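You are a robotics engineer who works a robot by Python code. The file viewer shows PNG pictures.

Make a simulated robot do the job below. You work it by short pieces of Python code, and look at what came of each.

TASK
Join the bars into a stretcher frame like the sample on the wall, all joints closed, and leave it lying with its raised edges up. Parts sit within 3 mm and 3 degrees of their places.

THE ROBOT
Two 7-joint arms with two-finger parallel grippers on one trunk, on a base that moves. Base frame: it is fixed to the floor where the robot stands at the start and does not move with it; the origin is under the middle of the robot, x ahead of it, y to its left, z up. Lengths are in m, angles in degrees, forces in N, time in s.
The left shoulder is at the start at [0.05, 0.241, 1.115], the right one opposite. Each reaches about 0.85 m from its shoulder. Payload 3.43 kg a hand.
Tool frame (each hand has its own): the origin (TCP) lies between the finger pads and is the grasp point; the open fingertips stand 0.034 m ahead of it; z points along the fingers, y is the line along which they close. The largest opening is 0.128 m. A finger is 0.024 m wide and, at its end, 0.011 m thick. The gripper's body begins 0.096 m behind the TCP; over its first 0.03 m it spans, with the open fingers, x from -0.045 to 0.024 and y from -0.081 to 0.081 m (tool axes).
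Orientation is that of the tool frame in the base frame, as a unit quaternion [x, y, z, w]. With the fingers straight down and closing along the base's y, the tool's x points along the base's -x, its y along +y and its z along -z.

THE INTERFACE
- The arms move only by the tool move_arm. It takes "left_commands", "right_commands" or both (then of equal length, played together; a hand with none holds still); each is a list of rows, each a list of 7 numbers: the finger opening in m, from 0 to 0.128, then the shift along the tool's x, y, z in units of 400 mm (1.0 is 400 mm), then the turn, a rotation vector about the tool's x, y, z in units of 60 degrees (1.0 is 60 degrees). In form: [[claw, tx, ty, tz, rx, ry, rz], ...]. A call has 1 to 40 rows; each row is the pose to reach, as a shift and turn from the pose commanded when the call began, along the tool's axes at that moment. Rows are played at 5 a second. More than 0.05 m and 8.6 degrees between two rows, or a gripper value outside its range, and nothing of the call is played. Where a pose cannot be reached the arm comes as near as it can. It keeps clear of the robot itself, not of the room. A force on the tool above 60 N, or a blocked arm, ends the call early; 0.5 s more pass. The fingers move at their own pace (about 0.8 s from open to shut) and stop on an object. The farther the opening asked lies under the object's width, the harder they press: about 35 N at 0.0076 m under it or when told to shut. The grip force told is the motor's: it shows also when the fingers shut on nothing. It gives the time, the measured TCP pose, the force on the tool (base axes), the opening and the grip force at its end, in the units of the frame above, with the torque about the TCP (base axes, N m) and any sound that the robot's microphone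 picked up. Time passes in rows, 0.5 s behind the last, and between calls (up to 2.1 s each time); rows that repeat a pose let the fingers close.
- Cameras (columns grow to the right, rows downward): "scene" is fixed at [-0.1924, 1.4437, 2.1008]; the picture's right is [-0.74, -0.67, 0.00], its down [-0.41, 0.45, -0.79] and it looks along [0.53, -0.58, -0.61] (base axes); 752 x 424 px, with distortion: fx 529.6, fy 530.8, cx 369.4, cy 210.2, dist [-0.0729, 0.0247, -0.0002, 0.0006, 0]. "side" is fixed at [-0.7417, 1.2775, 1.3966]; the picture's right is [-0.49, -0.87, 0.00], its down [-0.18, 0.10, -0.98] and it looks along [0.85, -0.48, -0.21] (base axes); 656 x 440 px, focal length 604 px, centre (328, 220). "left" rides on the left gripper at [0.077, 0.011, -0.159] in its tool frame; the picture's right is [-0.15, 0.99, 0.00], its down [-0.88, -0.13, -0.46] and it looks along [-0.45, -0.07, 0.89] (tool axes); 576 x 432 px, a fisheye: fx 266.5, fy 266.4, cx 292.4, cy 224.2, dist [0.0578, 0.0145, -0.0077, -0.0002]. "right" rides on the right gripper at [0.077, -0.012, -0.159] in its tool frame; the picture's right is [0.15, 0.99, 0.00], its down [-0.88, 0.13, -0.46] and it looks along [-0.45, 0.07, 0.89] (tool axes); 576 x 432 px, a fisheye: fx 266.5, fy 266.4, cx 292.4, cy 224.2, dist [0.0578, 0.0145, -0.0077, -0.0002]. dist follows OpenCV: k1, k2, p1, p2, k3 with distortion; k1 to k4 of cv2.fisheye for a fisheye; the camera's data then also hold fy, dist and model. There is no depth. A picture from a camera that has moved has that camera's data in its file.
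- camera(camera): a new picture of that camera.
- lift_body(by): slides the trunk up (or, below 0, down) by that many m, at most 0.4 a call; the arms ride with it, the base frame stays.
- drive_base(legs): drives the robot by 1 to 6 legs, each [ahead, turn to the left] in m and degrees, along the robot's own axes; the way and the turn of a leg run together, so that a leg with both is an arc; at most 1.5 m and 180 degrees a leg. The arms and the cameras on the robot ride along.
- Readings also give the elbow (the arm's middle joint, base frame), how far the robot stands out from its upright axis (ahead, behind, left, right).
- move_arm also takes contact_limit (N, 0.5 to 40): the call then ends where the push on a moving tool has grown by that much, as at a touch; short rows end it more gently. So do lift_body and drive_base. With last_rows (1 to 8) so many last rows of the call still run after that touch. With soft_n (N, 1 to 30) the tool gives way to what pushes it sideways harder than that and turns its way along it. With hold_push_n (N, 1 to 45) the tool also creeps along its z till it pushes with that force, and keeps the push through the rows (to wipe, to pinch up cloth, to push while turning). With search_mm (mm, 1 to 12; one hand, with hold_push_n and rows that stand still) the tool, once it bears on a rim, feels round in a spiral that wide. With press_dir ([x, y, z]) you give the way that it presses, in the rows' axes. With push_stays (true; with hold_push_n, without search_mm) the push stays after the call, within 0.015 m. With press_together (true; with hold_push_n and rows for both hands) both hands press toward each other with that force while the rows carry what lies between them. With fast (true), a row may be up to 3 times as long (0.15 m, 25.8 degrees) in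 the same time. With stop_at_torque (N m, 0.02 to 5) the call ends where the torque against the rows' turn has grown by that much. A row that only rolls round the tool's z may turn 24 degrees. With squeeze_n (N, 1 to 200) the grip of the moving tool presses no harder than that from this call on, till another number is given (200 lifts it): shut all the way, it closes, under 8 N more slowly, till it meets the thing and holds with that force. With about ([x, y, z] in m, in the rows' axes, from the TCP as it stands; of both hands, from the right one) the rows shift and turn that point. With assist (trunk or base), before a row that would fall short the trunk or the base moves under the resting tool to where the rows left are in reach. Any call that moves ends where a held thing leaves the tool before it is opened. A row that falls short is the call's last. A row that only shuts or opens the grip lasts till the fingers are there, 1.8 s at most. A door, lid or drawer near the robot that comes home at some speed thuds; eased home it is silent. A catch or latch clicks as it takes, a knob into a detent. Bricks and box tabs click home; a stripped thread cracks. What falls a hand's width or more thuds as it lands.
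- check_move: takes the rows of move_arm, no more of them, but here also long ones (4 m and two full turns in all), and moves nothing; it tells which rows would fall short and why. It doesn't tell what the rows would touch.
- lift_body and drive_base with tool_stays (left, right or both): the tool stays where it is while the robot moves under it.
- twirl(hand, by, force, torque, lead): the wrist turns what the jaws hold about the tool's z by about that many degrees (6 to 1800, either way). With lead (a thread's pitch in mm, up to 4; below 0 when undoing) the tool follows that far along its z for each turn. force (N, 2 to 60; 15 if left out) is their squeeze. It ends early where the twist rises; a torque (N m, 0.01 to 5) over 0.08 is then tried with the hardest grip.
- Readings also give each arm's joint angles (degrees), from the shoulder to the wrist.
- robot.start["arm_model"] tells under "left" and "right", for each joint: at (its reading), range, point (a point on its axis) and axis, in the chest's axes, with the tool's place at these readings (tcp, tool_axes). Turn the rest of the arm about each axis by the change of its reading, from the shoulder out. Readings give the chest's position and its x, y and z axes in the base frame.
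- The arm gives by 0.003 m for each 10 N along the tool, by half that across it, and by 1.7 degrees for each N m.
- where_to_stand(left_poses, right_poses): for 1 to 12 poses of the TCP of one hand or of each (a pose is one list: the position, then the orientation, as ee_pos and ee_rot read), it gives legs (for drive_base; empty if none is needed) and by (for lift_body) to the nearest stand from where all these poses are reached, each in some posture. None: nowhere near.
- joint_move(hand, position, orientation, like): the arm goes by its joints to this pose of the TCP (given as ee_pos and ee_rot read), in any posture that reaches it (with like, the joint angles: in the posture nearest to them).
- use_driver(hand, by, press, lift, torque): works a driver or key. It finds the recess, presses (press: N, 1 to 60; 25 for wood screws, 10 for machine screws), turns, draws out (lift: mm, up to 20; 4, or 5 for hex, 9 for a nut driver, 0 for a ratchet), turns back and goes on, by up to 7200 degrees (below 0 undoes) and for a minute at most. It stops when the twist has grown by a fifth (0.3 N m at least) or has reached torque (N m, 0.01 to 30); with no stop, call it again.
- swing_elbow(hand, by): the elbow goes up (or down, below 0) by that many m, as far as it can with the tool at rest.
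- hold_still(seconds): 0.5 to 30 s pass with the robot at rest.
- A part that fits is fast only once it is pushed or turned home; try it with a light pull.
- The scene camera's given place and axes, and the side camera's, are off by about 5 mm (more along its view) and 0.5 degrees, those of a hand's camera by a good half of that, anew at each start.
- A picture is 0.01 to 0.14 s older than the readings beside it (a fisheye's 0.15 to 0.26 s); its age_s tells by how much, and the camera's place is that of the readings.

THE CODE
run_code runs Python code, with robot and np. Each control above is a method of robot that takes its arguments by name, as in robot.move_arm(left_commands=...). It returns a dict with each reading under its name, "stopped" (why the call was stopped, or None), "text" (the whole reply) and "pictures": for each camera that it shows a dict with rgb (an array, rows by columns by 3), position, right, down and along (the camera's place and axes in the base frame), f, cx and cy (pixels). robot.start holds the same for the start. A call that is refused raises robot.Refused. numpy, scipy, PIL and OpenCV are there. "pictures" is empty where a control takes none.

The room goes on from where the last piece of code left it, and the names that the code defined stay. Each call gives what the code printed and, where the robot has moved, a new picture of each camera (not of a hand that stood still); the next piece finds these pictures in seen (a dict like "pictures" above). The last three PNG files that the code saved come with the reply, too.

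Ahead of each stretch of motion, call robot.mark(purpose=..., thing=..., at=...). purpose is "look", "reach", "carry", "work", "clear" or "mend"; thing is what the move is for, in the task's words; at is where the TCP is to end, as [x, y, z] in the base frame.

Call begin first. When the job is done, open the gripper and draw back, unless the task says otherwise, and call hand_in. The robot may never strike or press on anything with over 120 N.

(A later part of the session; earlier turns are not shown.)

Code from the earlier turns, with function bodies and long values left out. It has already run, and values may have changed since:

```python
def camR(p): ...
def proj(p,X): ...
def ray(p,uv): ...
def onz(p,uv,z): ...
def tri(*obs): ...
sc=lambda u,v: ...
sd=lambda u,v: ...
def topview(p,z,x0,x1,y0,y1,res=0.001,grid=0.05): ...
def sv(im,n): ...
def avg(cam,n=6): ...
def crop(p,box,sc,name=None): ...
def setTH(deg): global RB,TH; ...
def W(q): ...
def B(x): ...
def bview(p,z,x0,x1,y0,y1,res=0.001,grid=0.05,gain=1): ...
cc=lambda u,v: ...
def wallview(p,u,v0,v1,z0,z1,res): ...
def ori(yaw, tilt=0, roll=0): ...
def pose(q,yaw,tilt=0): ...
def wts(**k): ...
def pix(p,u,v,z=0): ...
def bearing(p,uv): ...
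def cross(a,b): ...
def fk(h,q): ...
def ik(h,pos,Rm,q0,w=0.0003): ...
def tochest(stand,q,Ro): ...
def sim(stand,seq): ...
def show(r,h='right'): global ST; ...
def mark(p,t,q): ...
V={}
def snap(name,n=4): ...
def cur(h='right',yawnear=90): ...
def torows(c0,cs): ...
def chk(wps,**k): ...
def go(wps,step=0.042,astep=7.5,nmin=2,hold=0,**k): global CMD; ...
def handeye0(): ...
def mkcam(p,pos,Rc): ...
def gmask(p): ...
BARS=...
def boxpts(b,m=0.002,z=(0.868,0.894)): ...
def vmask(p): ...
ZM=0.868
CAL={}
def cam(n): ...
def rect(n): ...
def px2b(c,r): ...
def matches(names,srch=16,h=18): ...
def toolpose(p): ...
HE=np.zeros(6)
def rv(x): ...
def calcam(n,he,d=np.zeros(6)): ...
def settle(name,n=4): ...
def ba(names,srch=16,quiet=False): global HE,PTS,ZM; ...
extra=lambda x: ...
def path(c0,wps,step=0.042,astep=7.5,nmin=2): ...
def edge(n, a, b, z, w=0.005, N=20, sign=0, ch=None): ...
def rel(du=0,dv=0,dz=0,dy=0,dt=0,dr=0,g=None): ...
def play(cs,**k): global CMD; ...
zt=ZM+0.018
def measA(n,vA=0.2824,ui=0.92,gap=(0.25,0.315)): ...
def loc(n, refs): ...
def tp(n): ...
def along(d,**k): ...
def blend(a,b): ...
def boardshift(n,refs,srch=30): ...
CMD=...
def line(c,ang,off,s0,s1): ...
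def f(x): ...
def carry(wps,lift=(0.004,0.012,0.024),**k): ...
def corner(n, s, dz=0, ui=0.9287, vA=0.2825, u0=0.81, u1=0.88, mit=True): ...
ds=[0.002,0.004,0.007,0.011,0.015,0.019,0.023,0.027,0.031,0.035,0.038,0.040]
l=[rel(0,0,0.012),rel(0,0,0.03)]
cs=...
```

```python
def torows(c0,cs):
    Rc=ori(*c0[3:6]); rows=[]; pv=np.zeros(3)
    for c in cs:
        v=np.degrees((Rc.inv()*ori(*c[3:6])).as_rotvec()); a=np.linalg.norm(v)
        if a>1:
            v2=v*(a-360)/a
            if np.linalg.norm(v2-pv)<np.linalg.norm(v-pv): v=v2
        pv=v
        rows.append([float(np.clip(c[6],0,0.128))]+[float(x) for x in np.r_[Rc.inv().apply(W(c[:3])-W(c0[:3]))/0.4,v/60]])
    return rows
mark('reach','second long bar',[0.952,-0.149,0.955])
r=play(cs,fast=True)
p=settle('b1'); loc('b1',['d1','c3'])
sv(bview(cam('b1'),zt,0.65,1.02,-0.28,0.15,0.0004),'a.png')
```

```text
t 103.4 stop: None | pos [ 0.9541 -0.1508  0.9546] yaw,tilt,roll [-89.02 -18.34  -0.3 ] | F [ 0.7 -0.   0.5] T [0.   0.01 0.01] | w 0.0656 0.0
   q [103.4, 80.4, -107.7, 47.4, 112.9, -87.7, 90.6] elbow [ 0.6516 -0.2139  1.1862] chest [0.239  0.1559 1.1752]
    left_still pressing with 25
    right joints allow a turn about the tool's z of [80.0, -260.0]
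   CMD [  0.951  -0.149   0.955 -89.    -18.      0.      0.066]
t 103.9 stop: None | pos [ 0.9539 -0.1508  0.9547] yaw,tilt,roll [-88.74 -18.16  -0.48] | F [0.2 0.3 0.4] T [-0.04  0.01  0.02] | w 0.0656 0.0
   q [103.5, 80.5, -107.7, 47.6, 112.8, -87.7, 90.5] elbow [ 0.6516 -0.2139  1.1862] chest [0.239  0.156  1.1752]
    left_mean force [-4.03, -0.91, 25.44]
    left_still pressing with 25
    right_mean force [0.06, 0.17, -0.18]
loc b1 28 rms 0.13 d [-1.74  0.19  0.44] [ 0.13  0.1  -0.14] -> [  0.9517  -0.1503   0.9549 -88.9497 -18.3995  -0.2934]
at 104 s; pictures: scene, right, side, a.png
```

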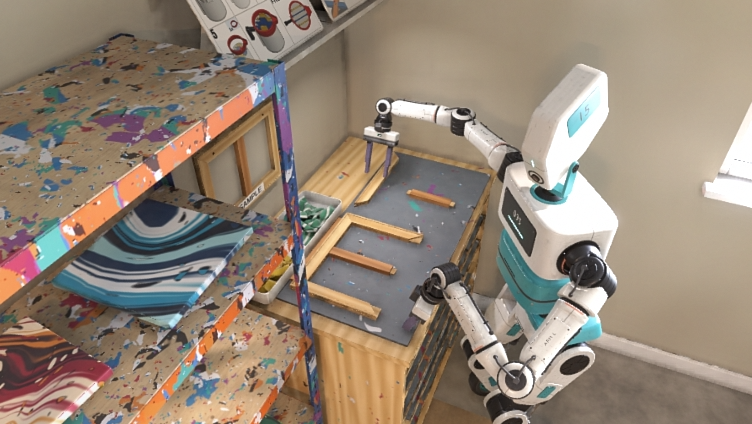

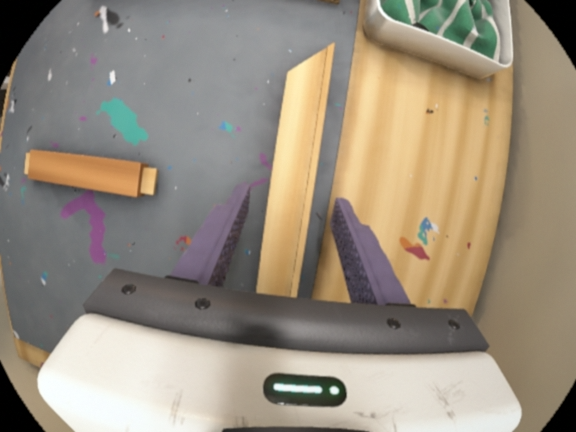

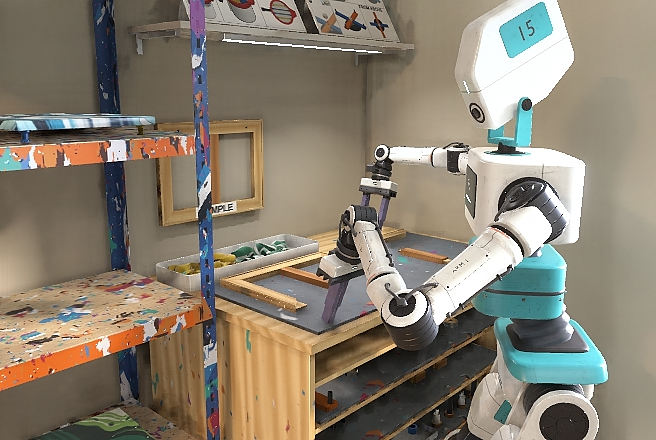

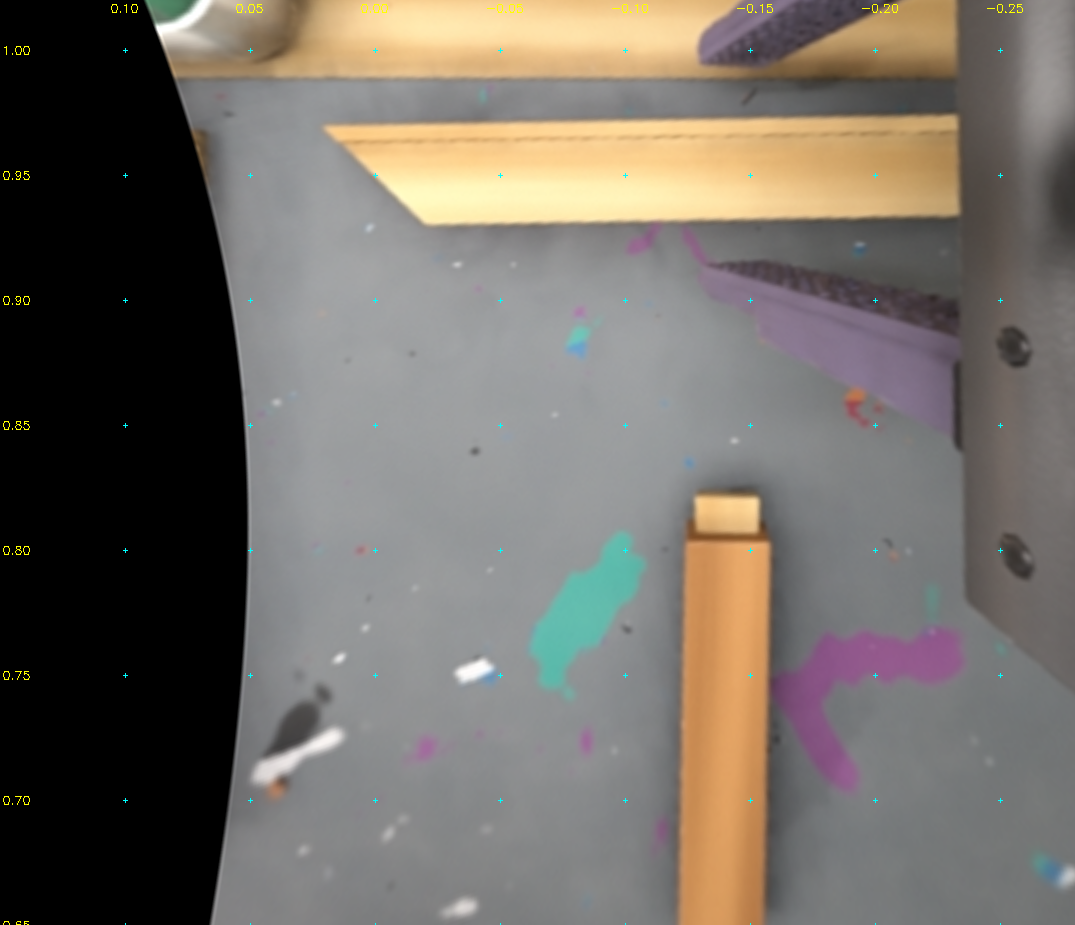

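```python
c=(0.952,-0.125)
ei=edge('b1',*line(c,91,0.02,-0.09,0.09),zt,sign=-1); eo=edge('b1',*line(c,91,-0.02,-0.09,0.09),zt+0.0035,sign=1); print(eo,ei,np.linalg.norm(eo[:2]-ei[:2]))
aB=(eo[2]+ei[2])/2; d_=np.array([np.cos(np.radians(aB)),np.sin(np.radians(aB))]); n_=np.array([-d_[1],d_[0]])
cB=(eo[:2]+ei[:2])/2; g2=cB+d_*(-0.150-cB[1]); print(g2,aB)
off=CMD[:6]-tp('b1')
tg=np.r_[np.array([g2[0],g2[1],0.9075,aB-180,-18.0,0])+off*0.7,0.060]
r=go([tg],step=0.022); p=settle('b2'); loc('b2',['b1'])
ei=edge('b2',*line(g2,aB,0.02,0.04,0.11),zt,sign=-1); eo=edge('b2',*line(g2,aB,-0.02,0.04,0.11),zt+0.0035,sign=1); print(eo,ei)
so=((eo[:2]+ei[:2])/2-tp('b2')[:2])@n_; print('side offset',so)
```

```text
[ 0.9719 -0.1247 90.9754  0.0675] [ 0.9321 -0.1253 90.9782  0.0876] 0.03979999999999996
[ 0.9524 -0.15  ] 90.97680885242909
t 105.4 stop: None | pos [ 0.9525 -0.1486  0.9066] yaw,tilt,roll [-88.71 -17.7   -0.24] | F [0.9 0.3 0.2] T [-0.02  0.01  0.02] | w 0.0595 0.0
   q [99.7, 79.3, -115.2, 47.2, 120.0, -80.0, 87.7] elbow [ 0.6564 -0.2114  1.1784] chest [0.239  0.156  1.1754]
    left_still pressing with 25
    right joints allow a turn about the tool's z of [80.0, -260.0]
t 105.9 stop: None | pos [ 0.9525 -0.1486  0.9067] yaw,tilt,roll [-88.73 -17.63  -0.14] | F [-0.5  0.1 -1. ] T [-0.01  0.01 -0.03] | w 0.0595 0.0
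   q [99.7, 79.3, -115.2, 47.1, 120.0, -80.0, 87.7] elbow [ 0.6564 -0.2114  1.1784] chest [0.239  0.156  1.1754]
    left_mean force [-4.42, -0.55, 25.48]
    left_still pressing with 25
    right_mean force [0.07, -0.03, 0.46]
loc b2 36 rms 0.1 d [-1.06  0.41  0.78] [ 0.15  0.09 -0.09] -> [  0.9513  -0.1485   0.9072 -88.9099 -17.7694  -0.0403]
[ 0.9709 -0.0747 91.006   0.034 ] [ 0.9312 -0.0753 91.0014  0.0692]
side offset -0.0010369323360146295
at 106 s; pictures: scene, right, side
```

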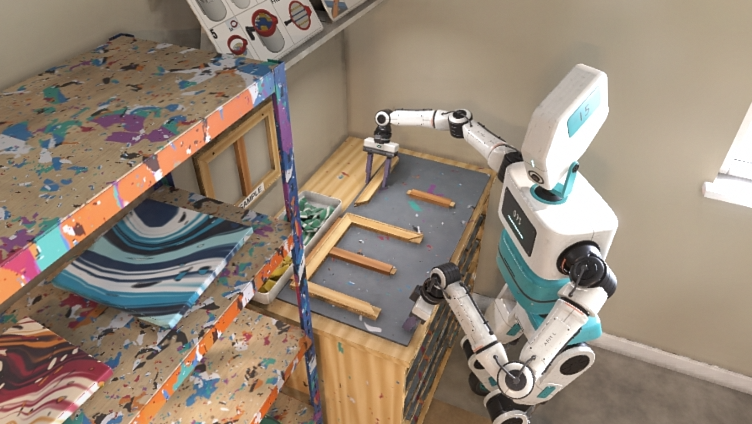

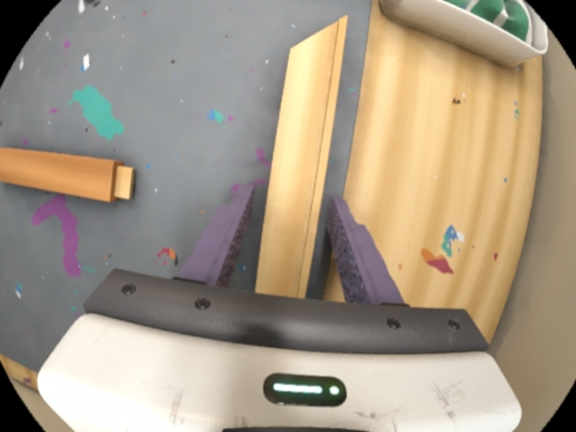

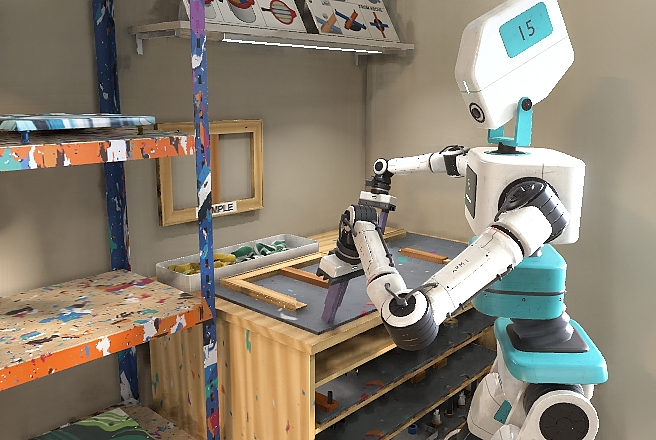

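```python
r=play([rel(0.001,-0.001,-0.001,-0.1,-0.1,g=0.052),rel(0.001,-0.001,-0.001,-0.1,-0.1,g=0.0)])
p=settle('gB'); loc('gB',['b1','b2'])
mark('carry','second long bar',[0.642,0.250,0.912])
wpB=[rel(-0.012,0.006,0.06,3),[0.80,0.03,0.99,0,-18,0,0],[0.648,0.236,0.965,86,-18,0,0],[0.640,0.2505,0.935,90.1,-18,0,0],[0.641,0.2505,0.913,90.1,-18,0,0]]
chk(wpB)
r=play([rel(0,0,z) for z in(0.004,0.010,0.016)])
p=settle('b3')
sv(np.hstack([crop(V['gB'],(275,0,365,100),7),crop(V['b3'],(275,0,365,100),7)]),'b.png')
```

```text
t 107.0 stop: None | pos [ 0.9542 -0.1495  0.9046] yaw,tilt,roll [-88.91 -17.98  -0.01] | F [ 1.  -0.5  0. ] T [ 0.07 -0.02 -0.01] | w 0.0399 34.9
   q [98.9, 78.6, -115.1, 45.6, 121.0, -80.3, 86.8] elbow [ 0.6612 -0.206   1.1796] chest [0.239  0.156  1.1754]
    left_still pressing with 25
    right joints allow a turn about the tool's z of [80.0, -260.0]
   CMD [  0.9529  -0.1501   0.9066 -89.1584 -17.8203   0.2054   0.    ]
t 107.5 stop: None | pos [ 0.9541 -0.1496  0.9046] yaw,tilt,roll [-88.91 -17.98  -0.01] | F [ 0.4 -0.1  0.6] T [ 0.1  -0.03 -0.04] | w 0.0399 35.1
   q [98.9, 78.6, -115.1, 45.6, 121.0, -80.3, 86.8] elbow [ 0.6586 -0.208   1.1793] chest [0.239  0.156  1.1754]
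    left_mean force [-4.29, -0.9, 25.02]
    left_still pressing with 25
    right_mean force [0.26, 0.5, -0.09]
loc gB 40 rms 0.08 d [-1.51  0.48  1.4 ] [ 0.1   0.11 -0.06] -> [  0.9529  -0.1491   0.9063 -88.9681 -18.0702   0.0944]
29 every row is in reach
t 108.4 stop: None | pos [ 0.9535 -0.1494  0.9198] yaw,tilt,roll [-88.92 -17.91   0.09] | F [ 0.3  0.6 -2.1] T [ 0.04  0.02 -0.03] | w 0.0399 34.9
   q [101.3, 79.1, -114.0, 46.2, 118.5, -82.6, 88.0] elbow [ 0.6589 -0.2073  1.1833] chest [0.239  0.156  1.1754]
    left_still pressing with 25
    right joints allow a turn about the tool's z of [80.0, -260.0]
   CMD [  0.9529  -0.1501   0.9226 -89.1584 -17.8203   0.2054   0.    ]
t 108.9 stop: None | pos [ 0.9535 -0.1496  0.9202] yaw,tilt,roll [-88.92 -17.91   0.09] | F [ 0.1 -0.  -2.5] T [0.05 0.04 0.  ] | w 0.0399 35.0
   q [101.3, 79.1, -114.0, 46.1, 118.5, -82.7, 88.0] elbow [ 0.6589 -0.2073  1.1833] chest [0.2391 0.156  1.1754]
    left_mean force [-3.93, -0.62, 25.69]
    left_still pressing with 25
    right_mean force [-0.06, -0.06, -1.02]
at 109 s; pictures: scene, right, side, b.png
```

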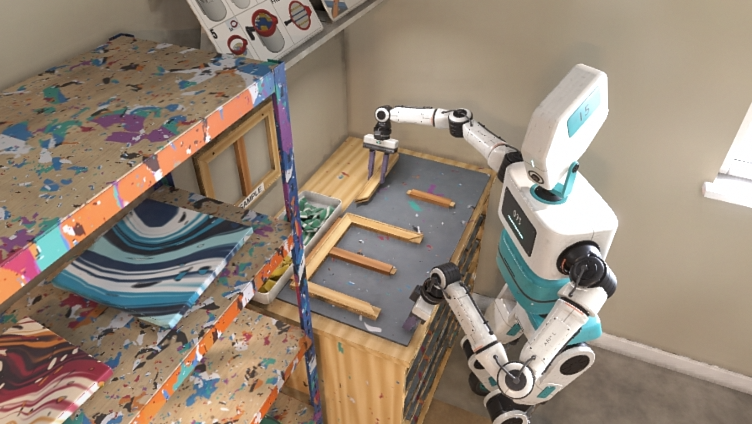

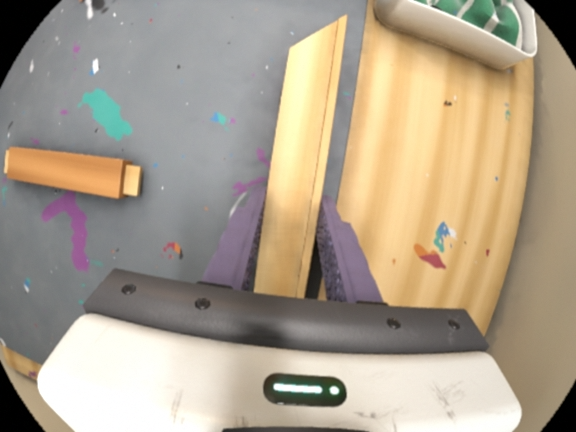

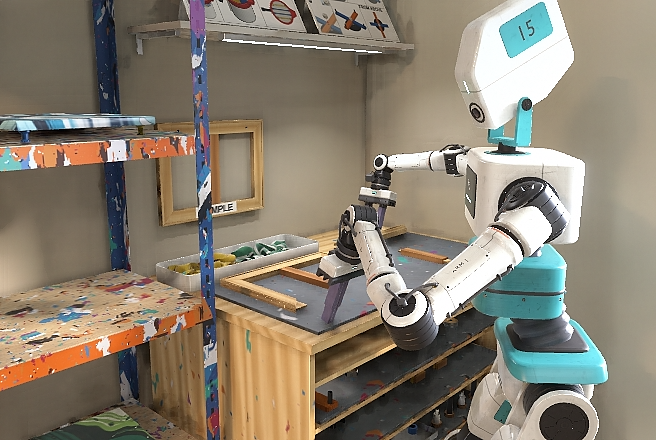

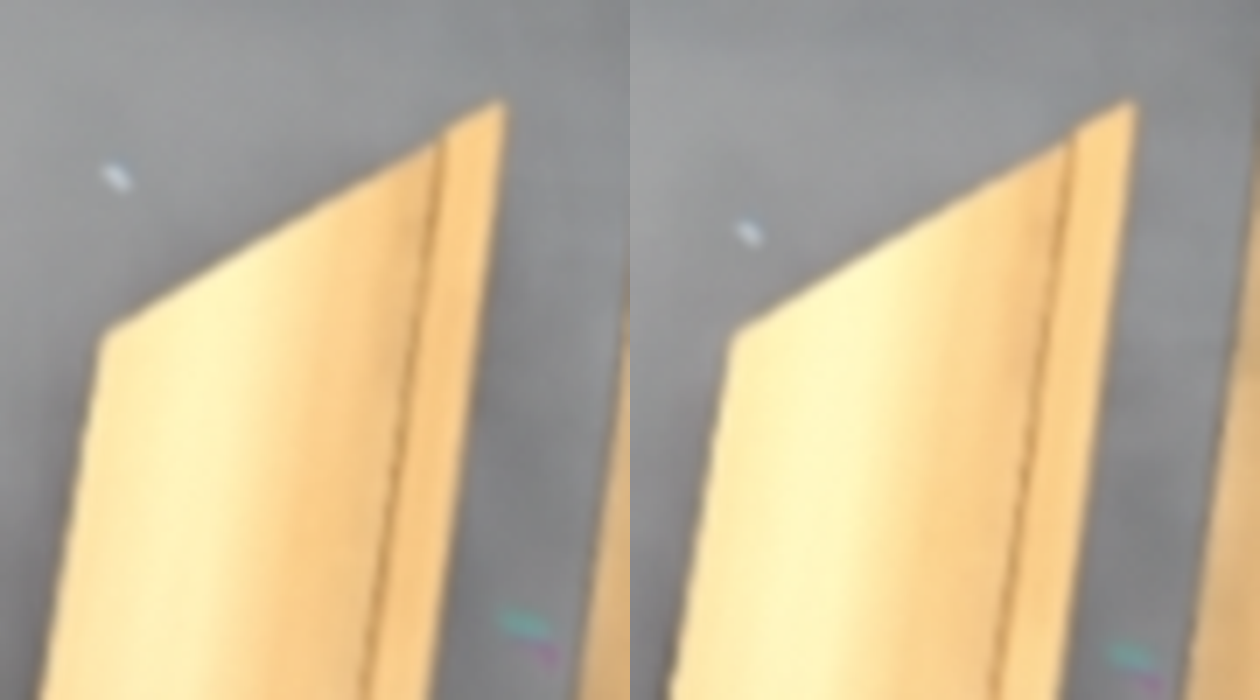

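```python
r=go(wpB,step=0.036,astep=7.2)
BARS['B']=(0.641,0.281,90,0.41,0.046)
p=settle('b4'); loc('b4',['c1','c3','c7'])
sv(bview(cam('b4'),zt,0.58,1.0,0.04,0.48,0.0004),'a.png')
sv(np.hstack([crop(V['gB'],(275,0,365,100),7),crop(V['b4'],(275,0,365,100),7)]),'b.png')
sv(np.hstack([crop(avg('side',2),(270,260,370,335),7),crop(avg('scene',2),(335,265,435,340),7)]),'c.png')
```

```text
t 115.4 stop: None | pos [0.6433 0.251  0.9124] yaw,tilt,roll [ 89.91 -17.89   0.11] | F [-0.4  0.7 -0.2] T [-0.03 -0.01  0.02] | w 0.0399 34.5
   q [98.8, 28.9, -107.6, 105.2, 100.2, -92.0, 19.6] elbow [0.7257 0.0459 1.2149] chest [0.239  0.156  1.1752]
    left_still pressing with 25
    right joints allow a turn about the tool's z of [170.0, -190.0]
t 115.9 stop: None | pos [0.6431 0.2511 0.9126] yaw,tilt,roll [ 89.91 -17.89   0.11] | F [0.7 0.4 0.2] T [-0.01 -0.03 -0.01] | w 0.0399 34.7
   q [98.8, 28.9, -107.6, 105.2, 100.2, -92.0, 19.6] elbow [0.7257 0.0459 1.2149] chest [0.239  0.156  1.1752]
    left_mean force [-3.71, -0.68, 25.39]
    left_still pressing with 25
    right_mean force [0.02, 0.13, -0.91]
loc b4 21 rms 0.37 d [-0.87 -1.66  0.51] [-0.05 -0.11 -0.03] -> [  0.6422   0.2491   0.9132  89.8365 -17.8655   0.2192]
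at 116 s; pictures: scene, right, side, a.png, b.png, c.png
```

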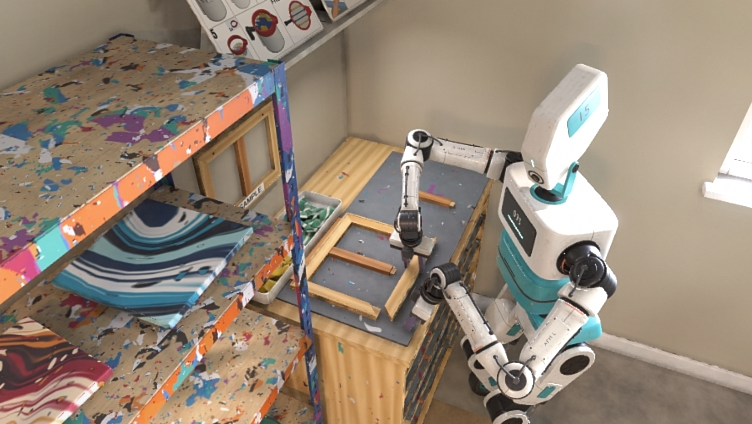

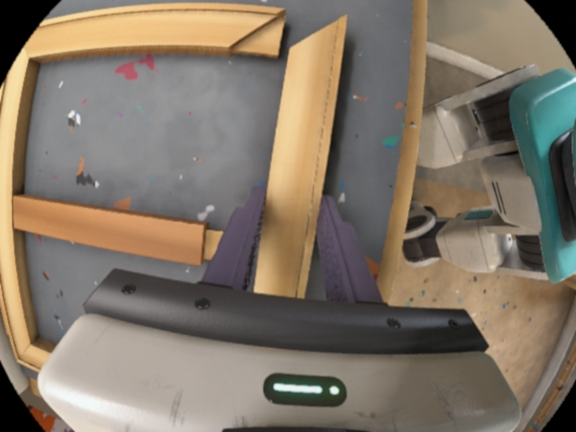

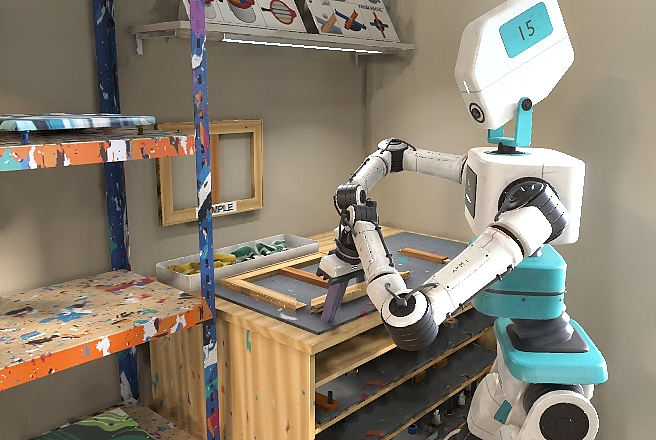

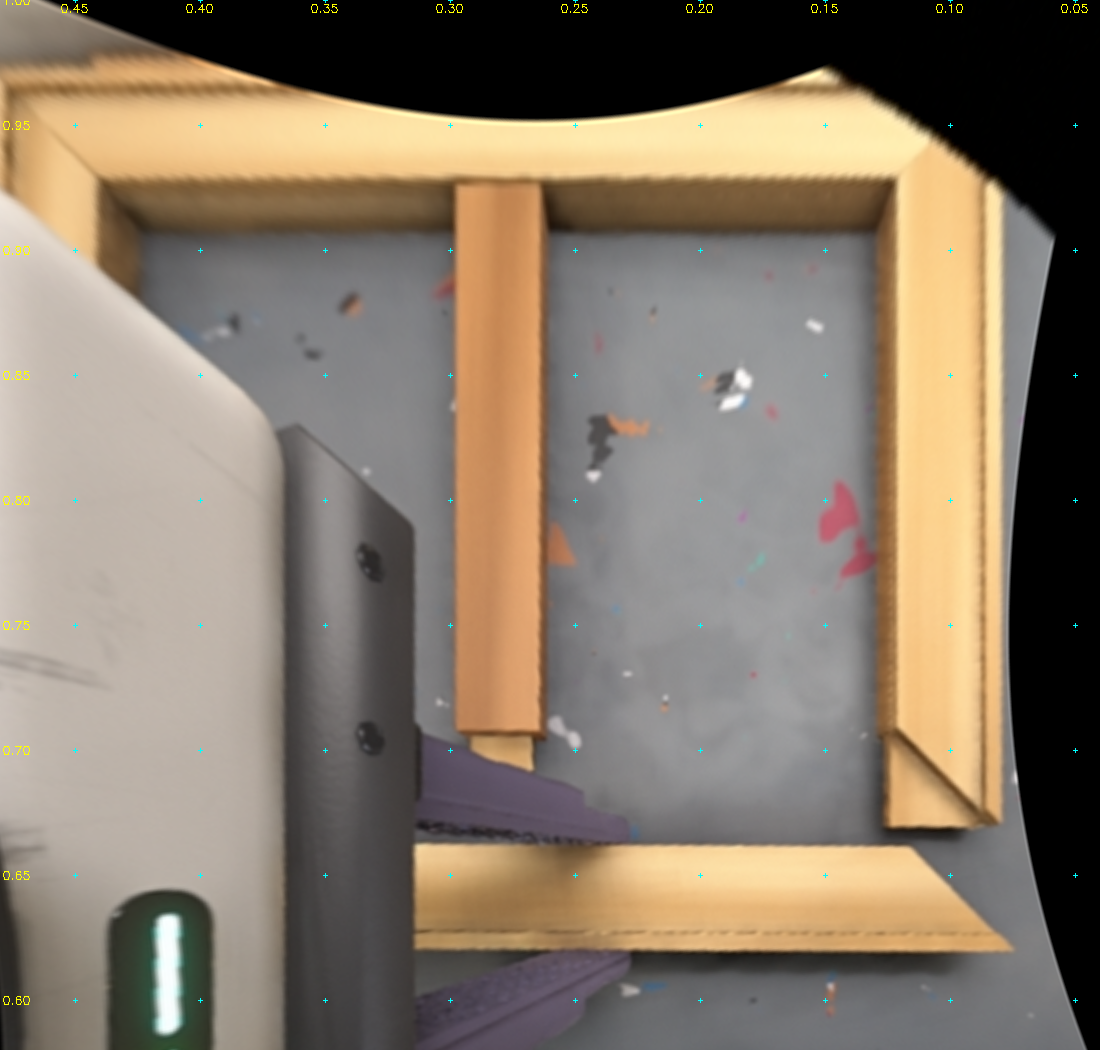

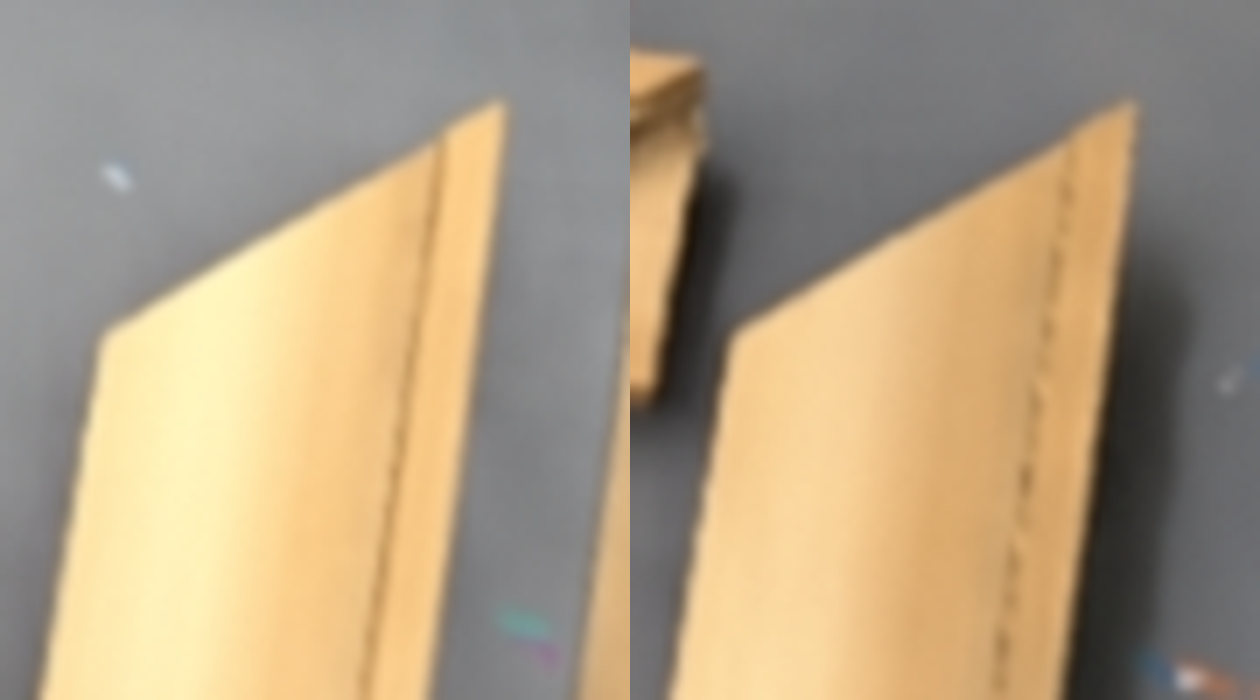

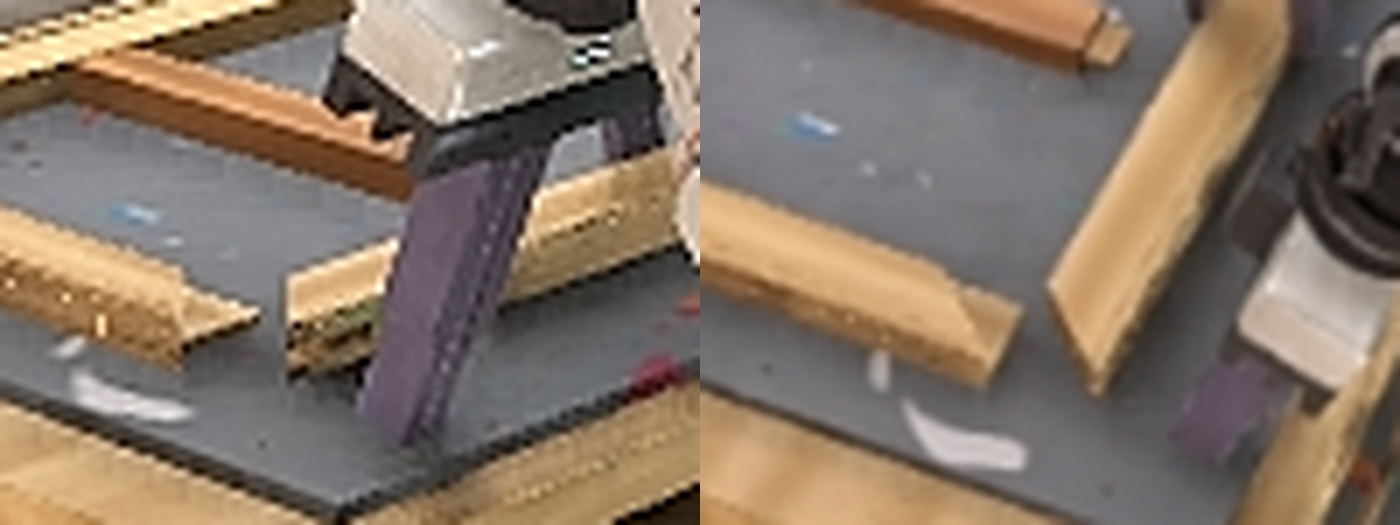

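```python
def measB(n,ub,dz=0,vc=0.12,parts=True):
    ei=edge(n,(ub,vc+0.012),(ub,vc+0.09),zt+dz,w=0.004,sign=1); eo=edge(n,(ub-0.04,vc-0.02),(ub-0.04,vc+0.09),zt+dz+0.0035,w=0.004,sign=-1)
    an=(ei[2]+eo[2])/2-90; uin=lambda v:eo[0]+0.04-np.radians(an)*(v-eo[1])
    m=edge(n,(ub-0.028,vc-0.028),(ub-0.006,vc-0.006),zt+dz,w=0.004,sign=1,N=12); c=m[1]+(uin(m[1])-m[0])
    print('B ang %.2f %.2f width %.4f corner (%.4f,%.4f) mortise v %.4f'%(ei[2]-90,eo[2]-90,ei[0]-eo[0],uin(c),c,c+0.16))
    if parts:
        b1=edge(n,(0.715,0.297),(0.80,0.297),zt,w=0.003,sign=-1); b2=edge(n,(0.715,0.263),(0.80,0.263),ZM,w=0.003,sign=1,ch=(1,0,-1))
        ci=edge(n,(0.72,0.121),(0.85,0.121),zt,w=0.003,sign=-1); co=edge(n,(0.69,0.081),(0.85,0.081),zt+0.0035,w=0.003,sign=1)
        print(' brace',b1,b2,'\n C',ci,co)
    return an,c
an,c=measB('b4',0.6625,0.0073)
t1=edge('b4',(0.7035,0.292),(0.7065,0.292),zt-0.0055,w=0.003,sign=-1,N=5); t2=edge('b4',(0.698,0.267),(0.705,0.267),zt-0.0055,w=0.003,sign=1,N=6); tg_=edge('b4',(0.675,0.121),(0.70,0.121),zt-0.006,w=0.003,sign=-1)
print(t1,t2,tg_, edge('b4',(0.67,0.095),(0.67,0.118),zt-0.006,w=0.003,sign=-1))
print('A',edge('b4',(0.929,0.135),(0.929,0.25),zt,w=0.004,sign=-1),edge('b4',(0.929,0.31),(0.929,0.43),zt,w=0.004,sign=-1),'D',edge('b4',(0.90,0.441),(0.925,0.441),zt,w=0.004,sign=1,N=8))
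print(tp('gB'),tp('b4'))
```

```text
B ang -0.29 -0.17 width 0.0400 corner (0.6614,0.1203) mortise v 0.2803
 brace [ 0.7575  0.2978 -0.0202  0.08  ] [0.7575 0.2649 0.0832 0.0935] 
 C [0.785  0.1214 0.056  0.0692] [0.77   0.0804 1.6573 0.4147]
[ 0.705   0.2935 -2.2906  0.0245] [ 0.7015  0.2685 -0.8185  0.083 ] [ 0.6875  0.1214 -0.7578  0.0804] [ 0.6699  0.1065 89.8193  0.0893]
A [ 0.9293  0.1925 90.131   0.3093] [ 0.9287  0.37   90.5567  0.3012] D [ 0.9125  0.4415 -0.2747  0.0561]
[  0.9529  -0.1491   0.9063 -88.9681 -18.0702   0.0944] [  0.6422   0.2491   0.9132  89.8365 -17.8655   0.2192]
at 116 s; pictures: none, as the robot has not moved
```

```python
r=go([rel(0.0035,0.001,-0.0068,0.3,-0.2,-0.1)],step=0.006); p=settle('b5'); loc('b5',['b4','c1'])
an,c=measB('b5',0.6655)
sv(bview(cam('b5'),zt,0.6,0.76,0.05,0.33,0.00025),'a.png')
sv(np.hstack([crop(avg('side',2),(270,260,370,335),7),crop(avg('scene',2),(335,265,435,340),7)]),'c.png')
```

```text
t 117.1 stop: None | pos [0.6451 0.2526 0.9066] yaw,tilt,roll [ 90.34 -18.05   0.02] | F [-0.3  0.4 -0.2] T [-0.02 -0.    0.02] | w 0.0399 34.8
   q [98.0, 28.6, -108.0, 104.4, 99.3, -91.6, 18.7] elbow [0.7263 0.0461 1.2075] chest [0.239  0.156  1.1753]
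    left_still pressing with 25
    right joints allow a turn about the tool's z of [170.0, -190.0]
t 117.6 stop: None | pos [0.645  0.2524 0.9066] yaw,tilt,roll [ 90.33 -17.98   0.11] | F [ 0.4  0.7 -0.1] T [-0.12  0.04 -0.02] | w 0.0399 35.1
   q [98.0, 28.6, -108.0, 104.5, 99.3, -91.6, 18.8] elbow [0.7263 0.0461 1.2075] chest [0.239  0.1561 1.1752]
    left_mean force [-4.15, -0.76, 25.17]
    left_still pressing with 25
    right_mean force [-0.24, 0.5, 0.47]
loc b5 26 rms 0.12 d [-0.25 -2.31  0.31] [-0.02 -0.08 -0.06] -> [  0.6449   0.2501   0.9067  90.2701 -17.9858   0.248 ]
B ang 0.20 0.22 width 0.0400 corner (0.6649,0.1204) mortise v 0.2804
 brace [ 0.7575  0.2979 -0.0568  0.0763] [ 0.7575  0.2648 -0.0735  0.0337] 
 C [0.785  0.1213 0.0082 0.0651] [0.77   0.0799 0.2369 2.1785]
at 118 s; pictures: scene, right, side, a.png, c.png
```

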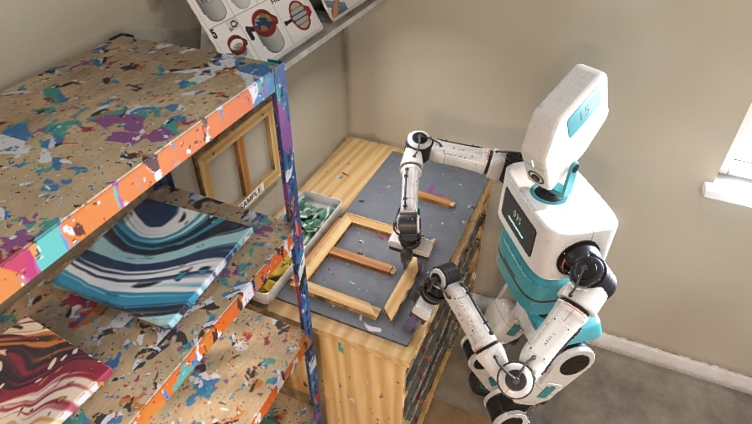

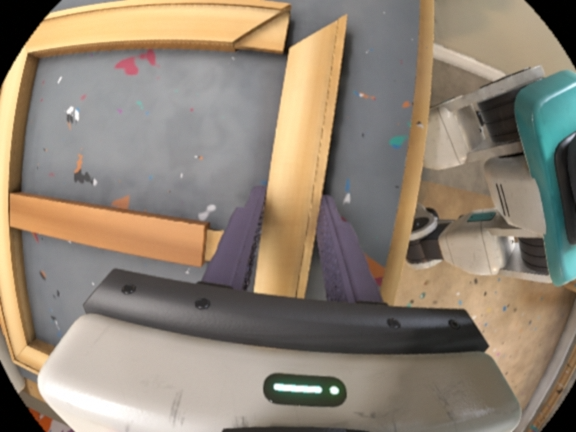

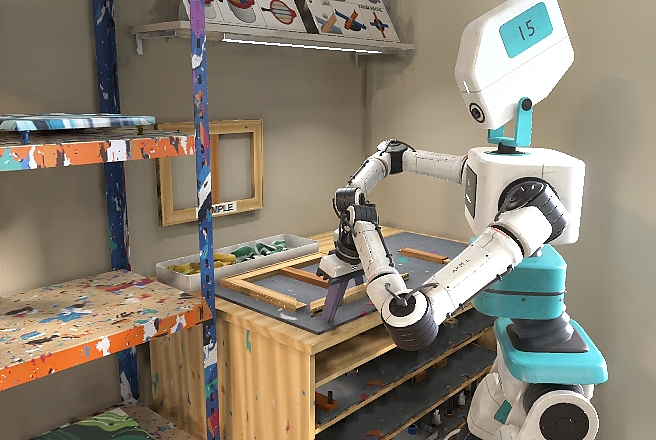

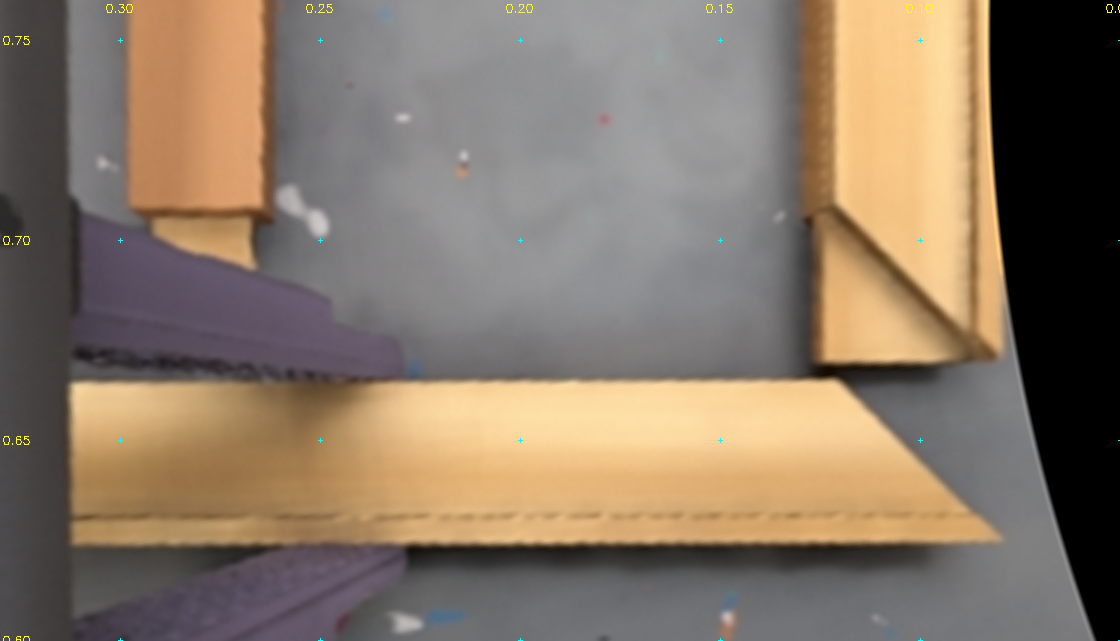

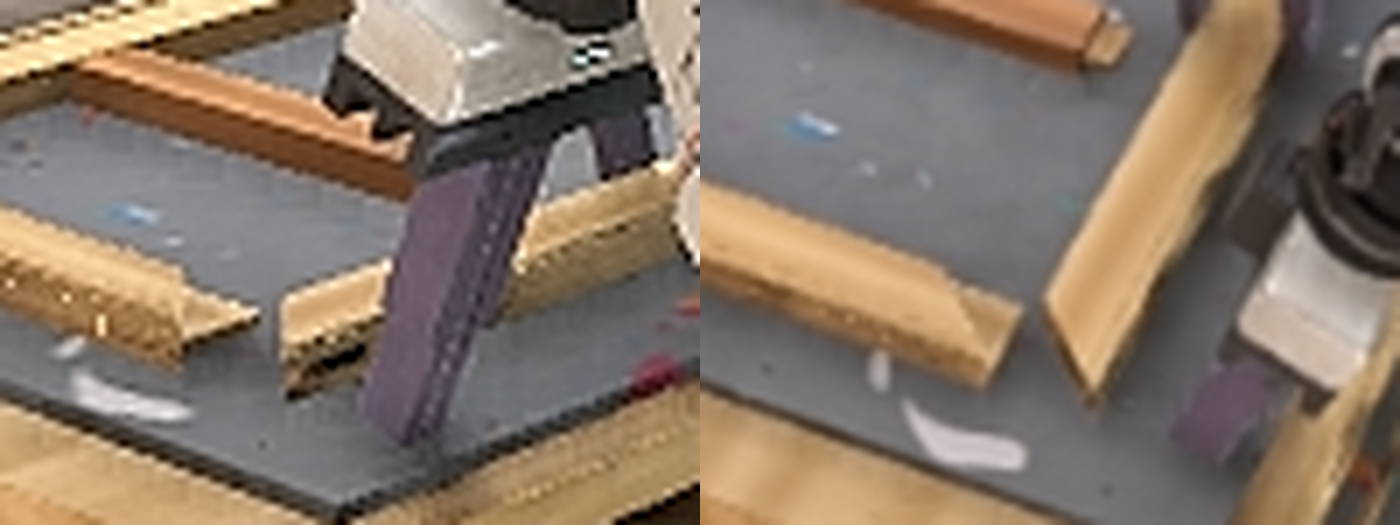

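```python
mark('work','second long bar',[0.689,0.251,0.9065])
AA=0.0
ds=[0.001,0.003,0.005,0.007,0.010,0.014,0.018,0.022,0.024]
r=play([along(d,dv=0.0009,dy=-0.1) for d in ds],contact_limit=8)
p=settle('b6'); loc('b6',['b4','c1'])
an,c=measB('b6',tp('b6')[0]+0.02,vc=0.121)
sv(bview(cam('b6'),zt,0.6,0.76,0.05,0.33,0.00025),'a.png')
sv(np.hstack([crop(avg('side',2),(270,260,370,335),7),crop(avg('scene',2),(335,265,435,340),7)]),'c.png')
```

```text
t 119.7 stop: None | pos [0.6694 0.2512 0.9051] yaw,tilt,roll [ 90.41 -17.88   0.03] | F [-0.3 -0.9 -1.5] T [-0.08  0.06  0.03] | w 0.0399 34.7
   q [97.9, 30.0, -108.1, 101.2, 98.6, -92.2, 14.3] elbow [0.7251 0.0384 1.2067] chest [0.2391 0.156  1.1752]
    left_still pressing with 25
    right joints allow a turn about the tool's z of [160.0, -180.0]
   CMD [  0.6685   0.2524   0.9062  90.3    -18.2     -0.1      0.    ]
t 120.2 stop: None | pos [0.6695 0.2512 0.9053] yaw,tilt,roll [ 90.38 -17.9    0.2 ] | F [-0.2 -0.5 -2.3] T [-0.05  0.01  0.04] | w 0.0399 35.4
   q [97.9, 30.0, -108.1, 101.2, 98.5, -92.2, 14.3] elbow [0.7251 0.0384 1.2067] chest [0.2392 0.1561 1.1752]
    left_mean force [-4.01, -0.9, 25.07]
    left_still pressing with 25
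    right_mean force [0.25, 0.16, -2.18]
loc b6 23 rms 0.19 d [-0.24 -1.66  1.21] [-0.08 -0.08 -0.07] -> [  0.6692   0.2493   0.9069  90.3084 -17.9201   0.266 ]
B ang 0.30 0.26 width 0.0400 corner (0.6895,0.1197) mortise v 0.2797
 brace [0.7575 0.2978 0.1399 0.078 ] [0.7575 0.2648 0.0697 0.0583] 
 C [0.785  0.1204 0.2474 0.0533] [0.77   0.0802 0.0655 2.0861]
at 120 s; pictures: scene, right, side, a.png, c.png
```

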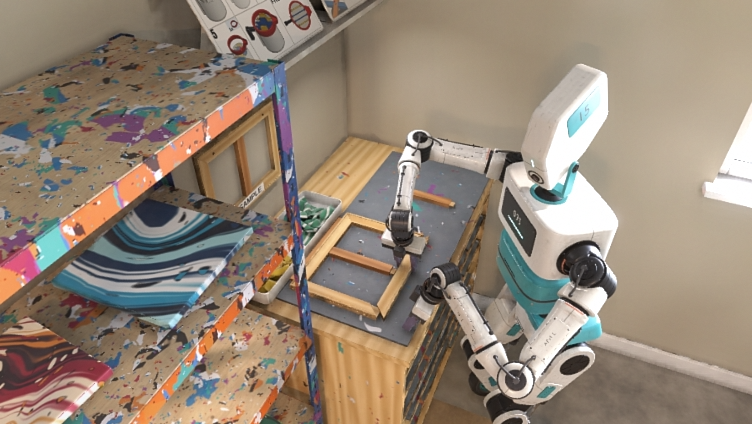

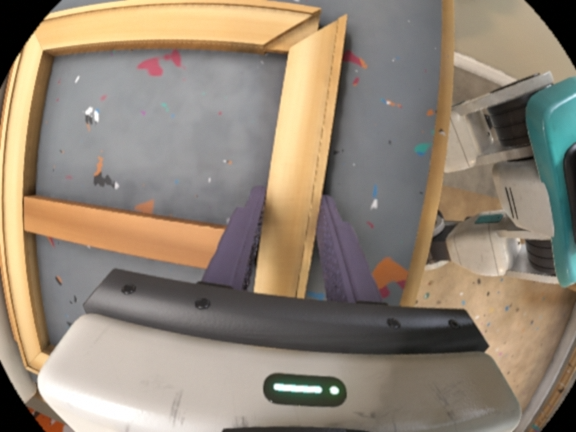

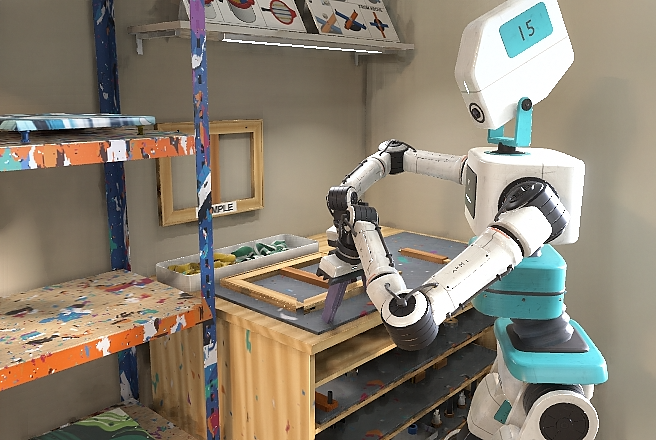

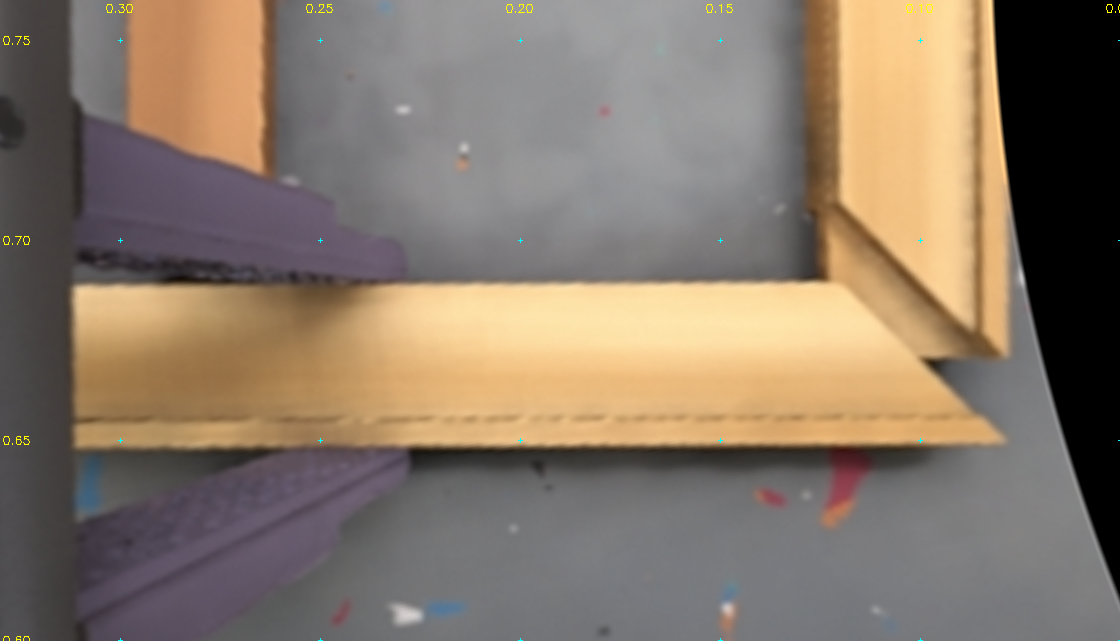

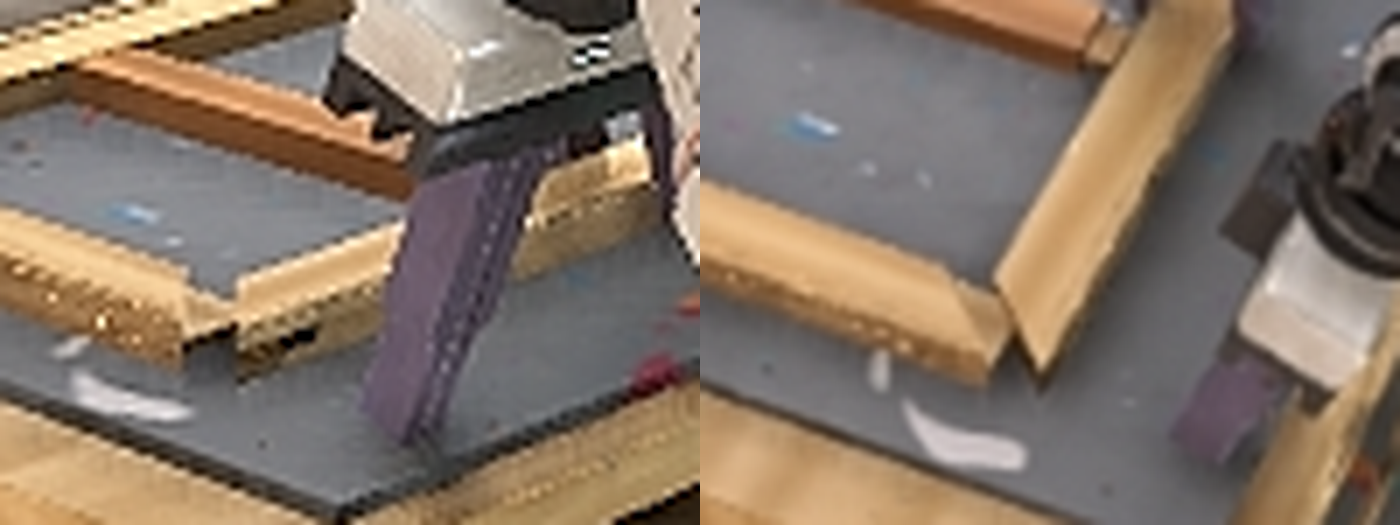

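```python
r=play([along(0.0008,dv=0.001,dz=-0.0003,dy=-0.15),along(0.0015,dv=0.0014,dz=-0.0004,dy=-0.2)])
p=settle('b7'); loc('b7',['b4','c1'])
an,c=measB('b7',tp('b7')[0]+0.02,vc=0.121)
e=0.2810-(c+0.16); print('err',e)
if abs(e)<0.0009:
    rem=0.7093-(tp('b7')[0]+0.02)-0.002
    r=play([along(d*rem,dv=e) for d in (0.05,0.15,0.3,0.45,0.6,0.75,0.9,1)],contact_limit=8)
    p=settle('b8'); loc('b8',['b4','c1','c7'])
    an,c=measB('b8',tp('b8')[0]+0.02,vc=0.121)
    sv(bview(cam('b8'),zt,0.62,1.0,0.04,0.48,0.0004),'a.png')
    sv(np.hstack([crop(avg('side',2),(270,260,370,335),7),crop(avg('scene',2),(335,265,435,340),7)]),'c.png')
```

```text
t 121.1 stop: None | pos [0.6717 0.254  0.9059] yaw,tilt,roll [ 90.38 -17.9    0.2 ] | F [-0.2 -0.   0.1] T [-0.01  0.03 -0.01] | w 0.0399 34.9
   q [97.7, 29.6, -108.0, 100.3, 98.5, -92.3, 13.7] elbow [0.727  0.0408 1.2058] chest [0.239  0.156  1.1752]
    left_still pressing with 25
    right joints allow a turn about the tool's z of [160.0, -180.0]
   CMD [  0.67     0.2538   0.9058  90.1    -18.2     -0.1      0.    ]
t 121.6 stop: None | pos [0.6716 0.2538 0.9059] yaw,tilt,roll [ 90.38 -17.9    0.2 ] | F [-0.8  1.2  0.7] T [-0.05  0.03 -0.01] | w 0.0399 34.5
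   q [97.7, 29.6, -108.0, 100.3, 98.5, -92.3, 13.8] elbow [0.727  0.0408 1.2058] chest [0.2391 0.1561 1.1752]
    left_mean force [-3.63, -0.93, 25.47]
    left_still pressing with 25
    right_mean force [-0.03, 0.33, -0.07]
loc b7 27 rms 0.12 d [-0.1  -1.76  0.47] [-0.08 -0.13 -0.02] -> [  0.6716   0.252    0.9065  90.3233 -17.8823   0.3072]
B ang 0.35 0.29 width 0.0399 corner (0.6920,0.1227) mortise v 0.2827
 brace [ 0.7575  0.2979 -0.1375  0.0587] [0.7575 0.2649 0.3147 0.078 ] 
 C [0.785  0.1212 0.0296 0.0431] [0.77  0.078 0.    0.   ]
err -0.0016801614388672892
at 122 s; pictures: scene, right, side
```

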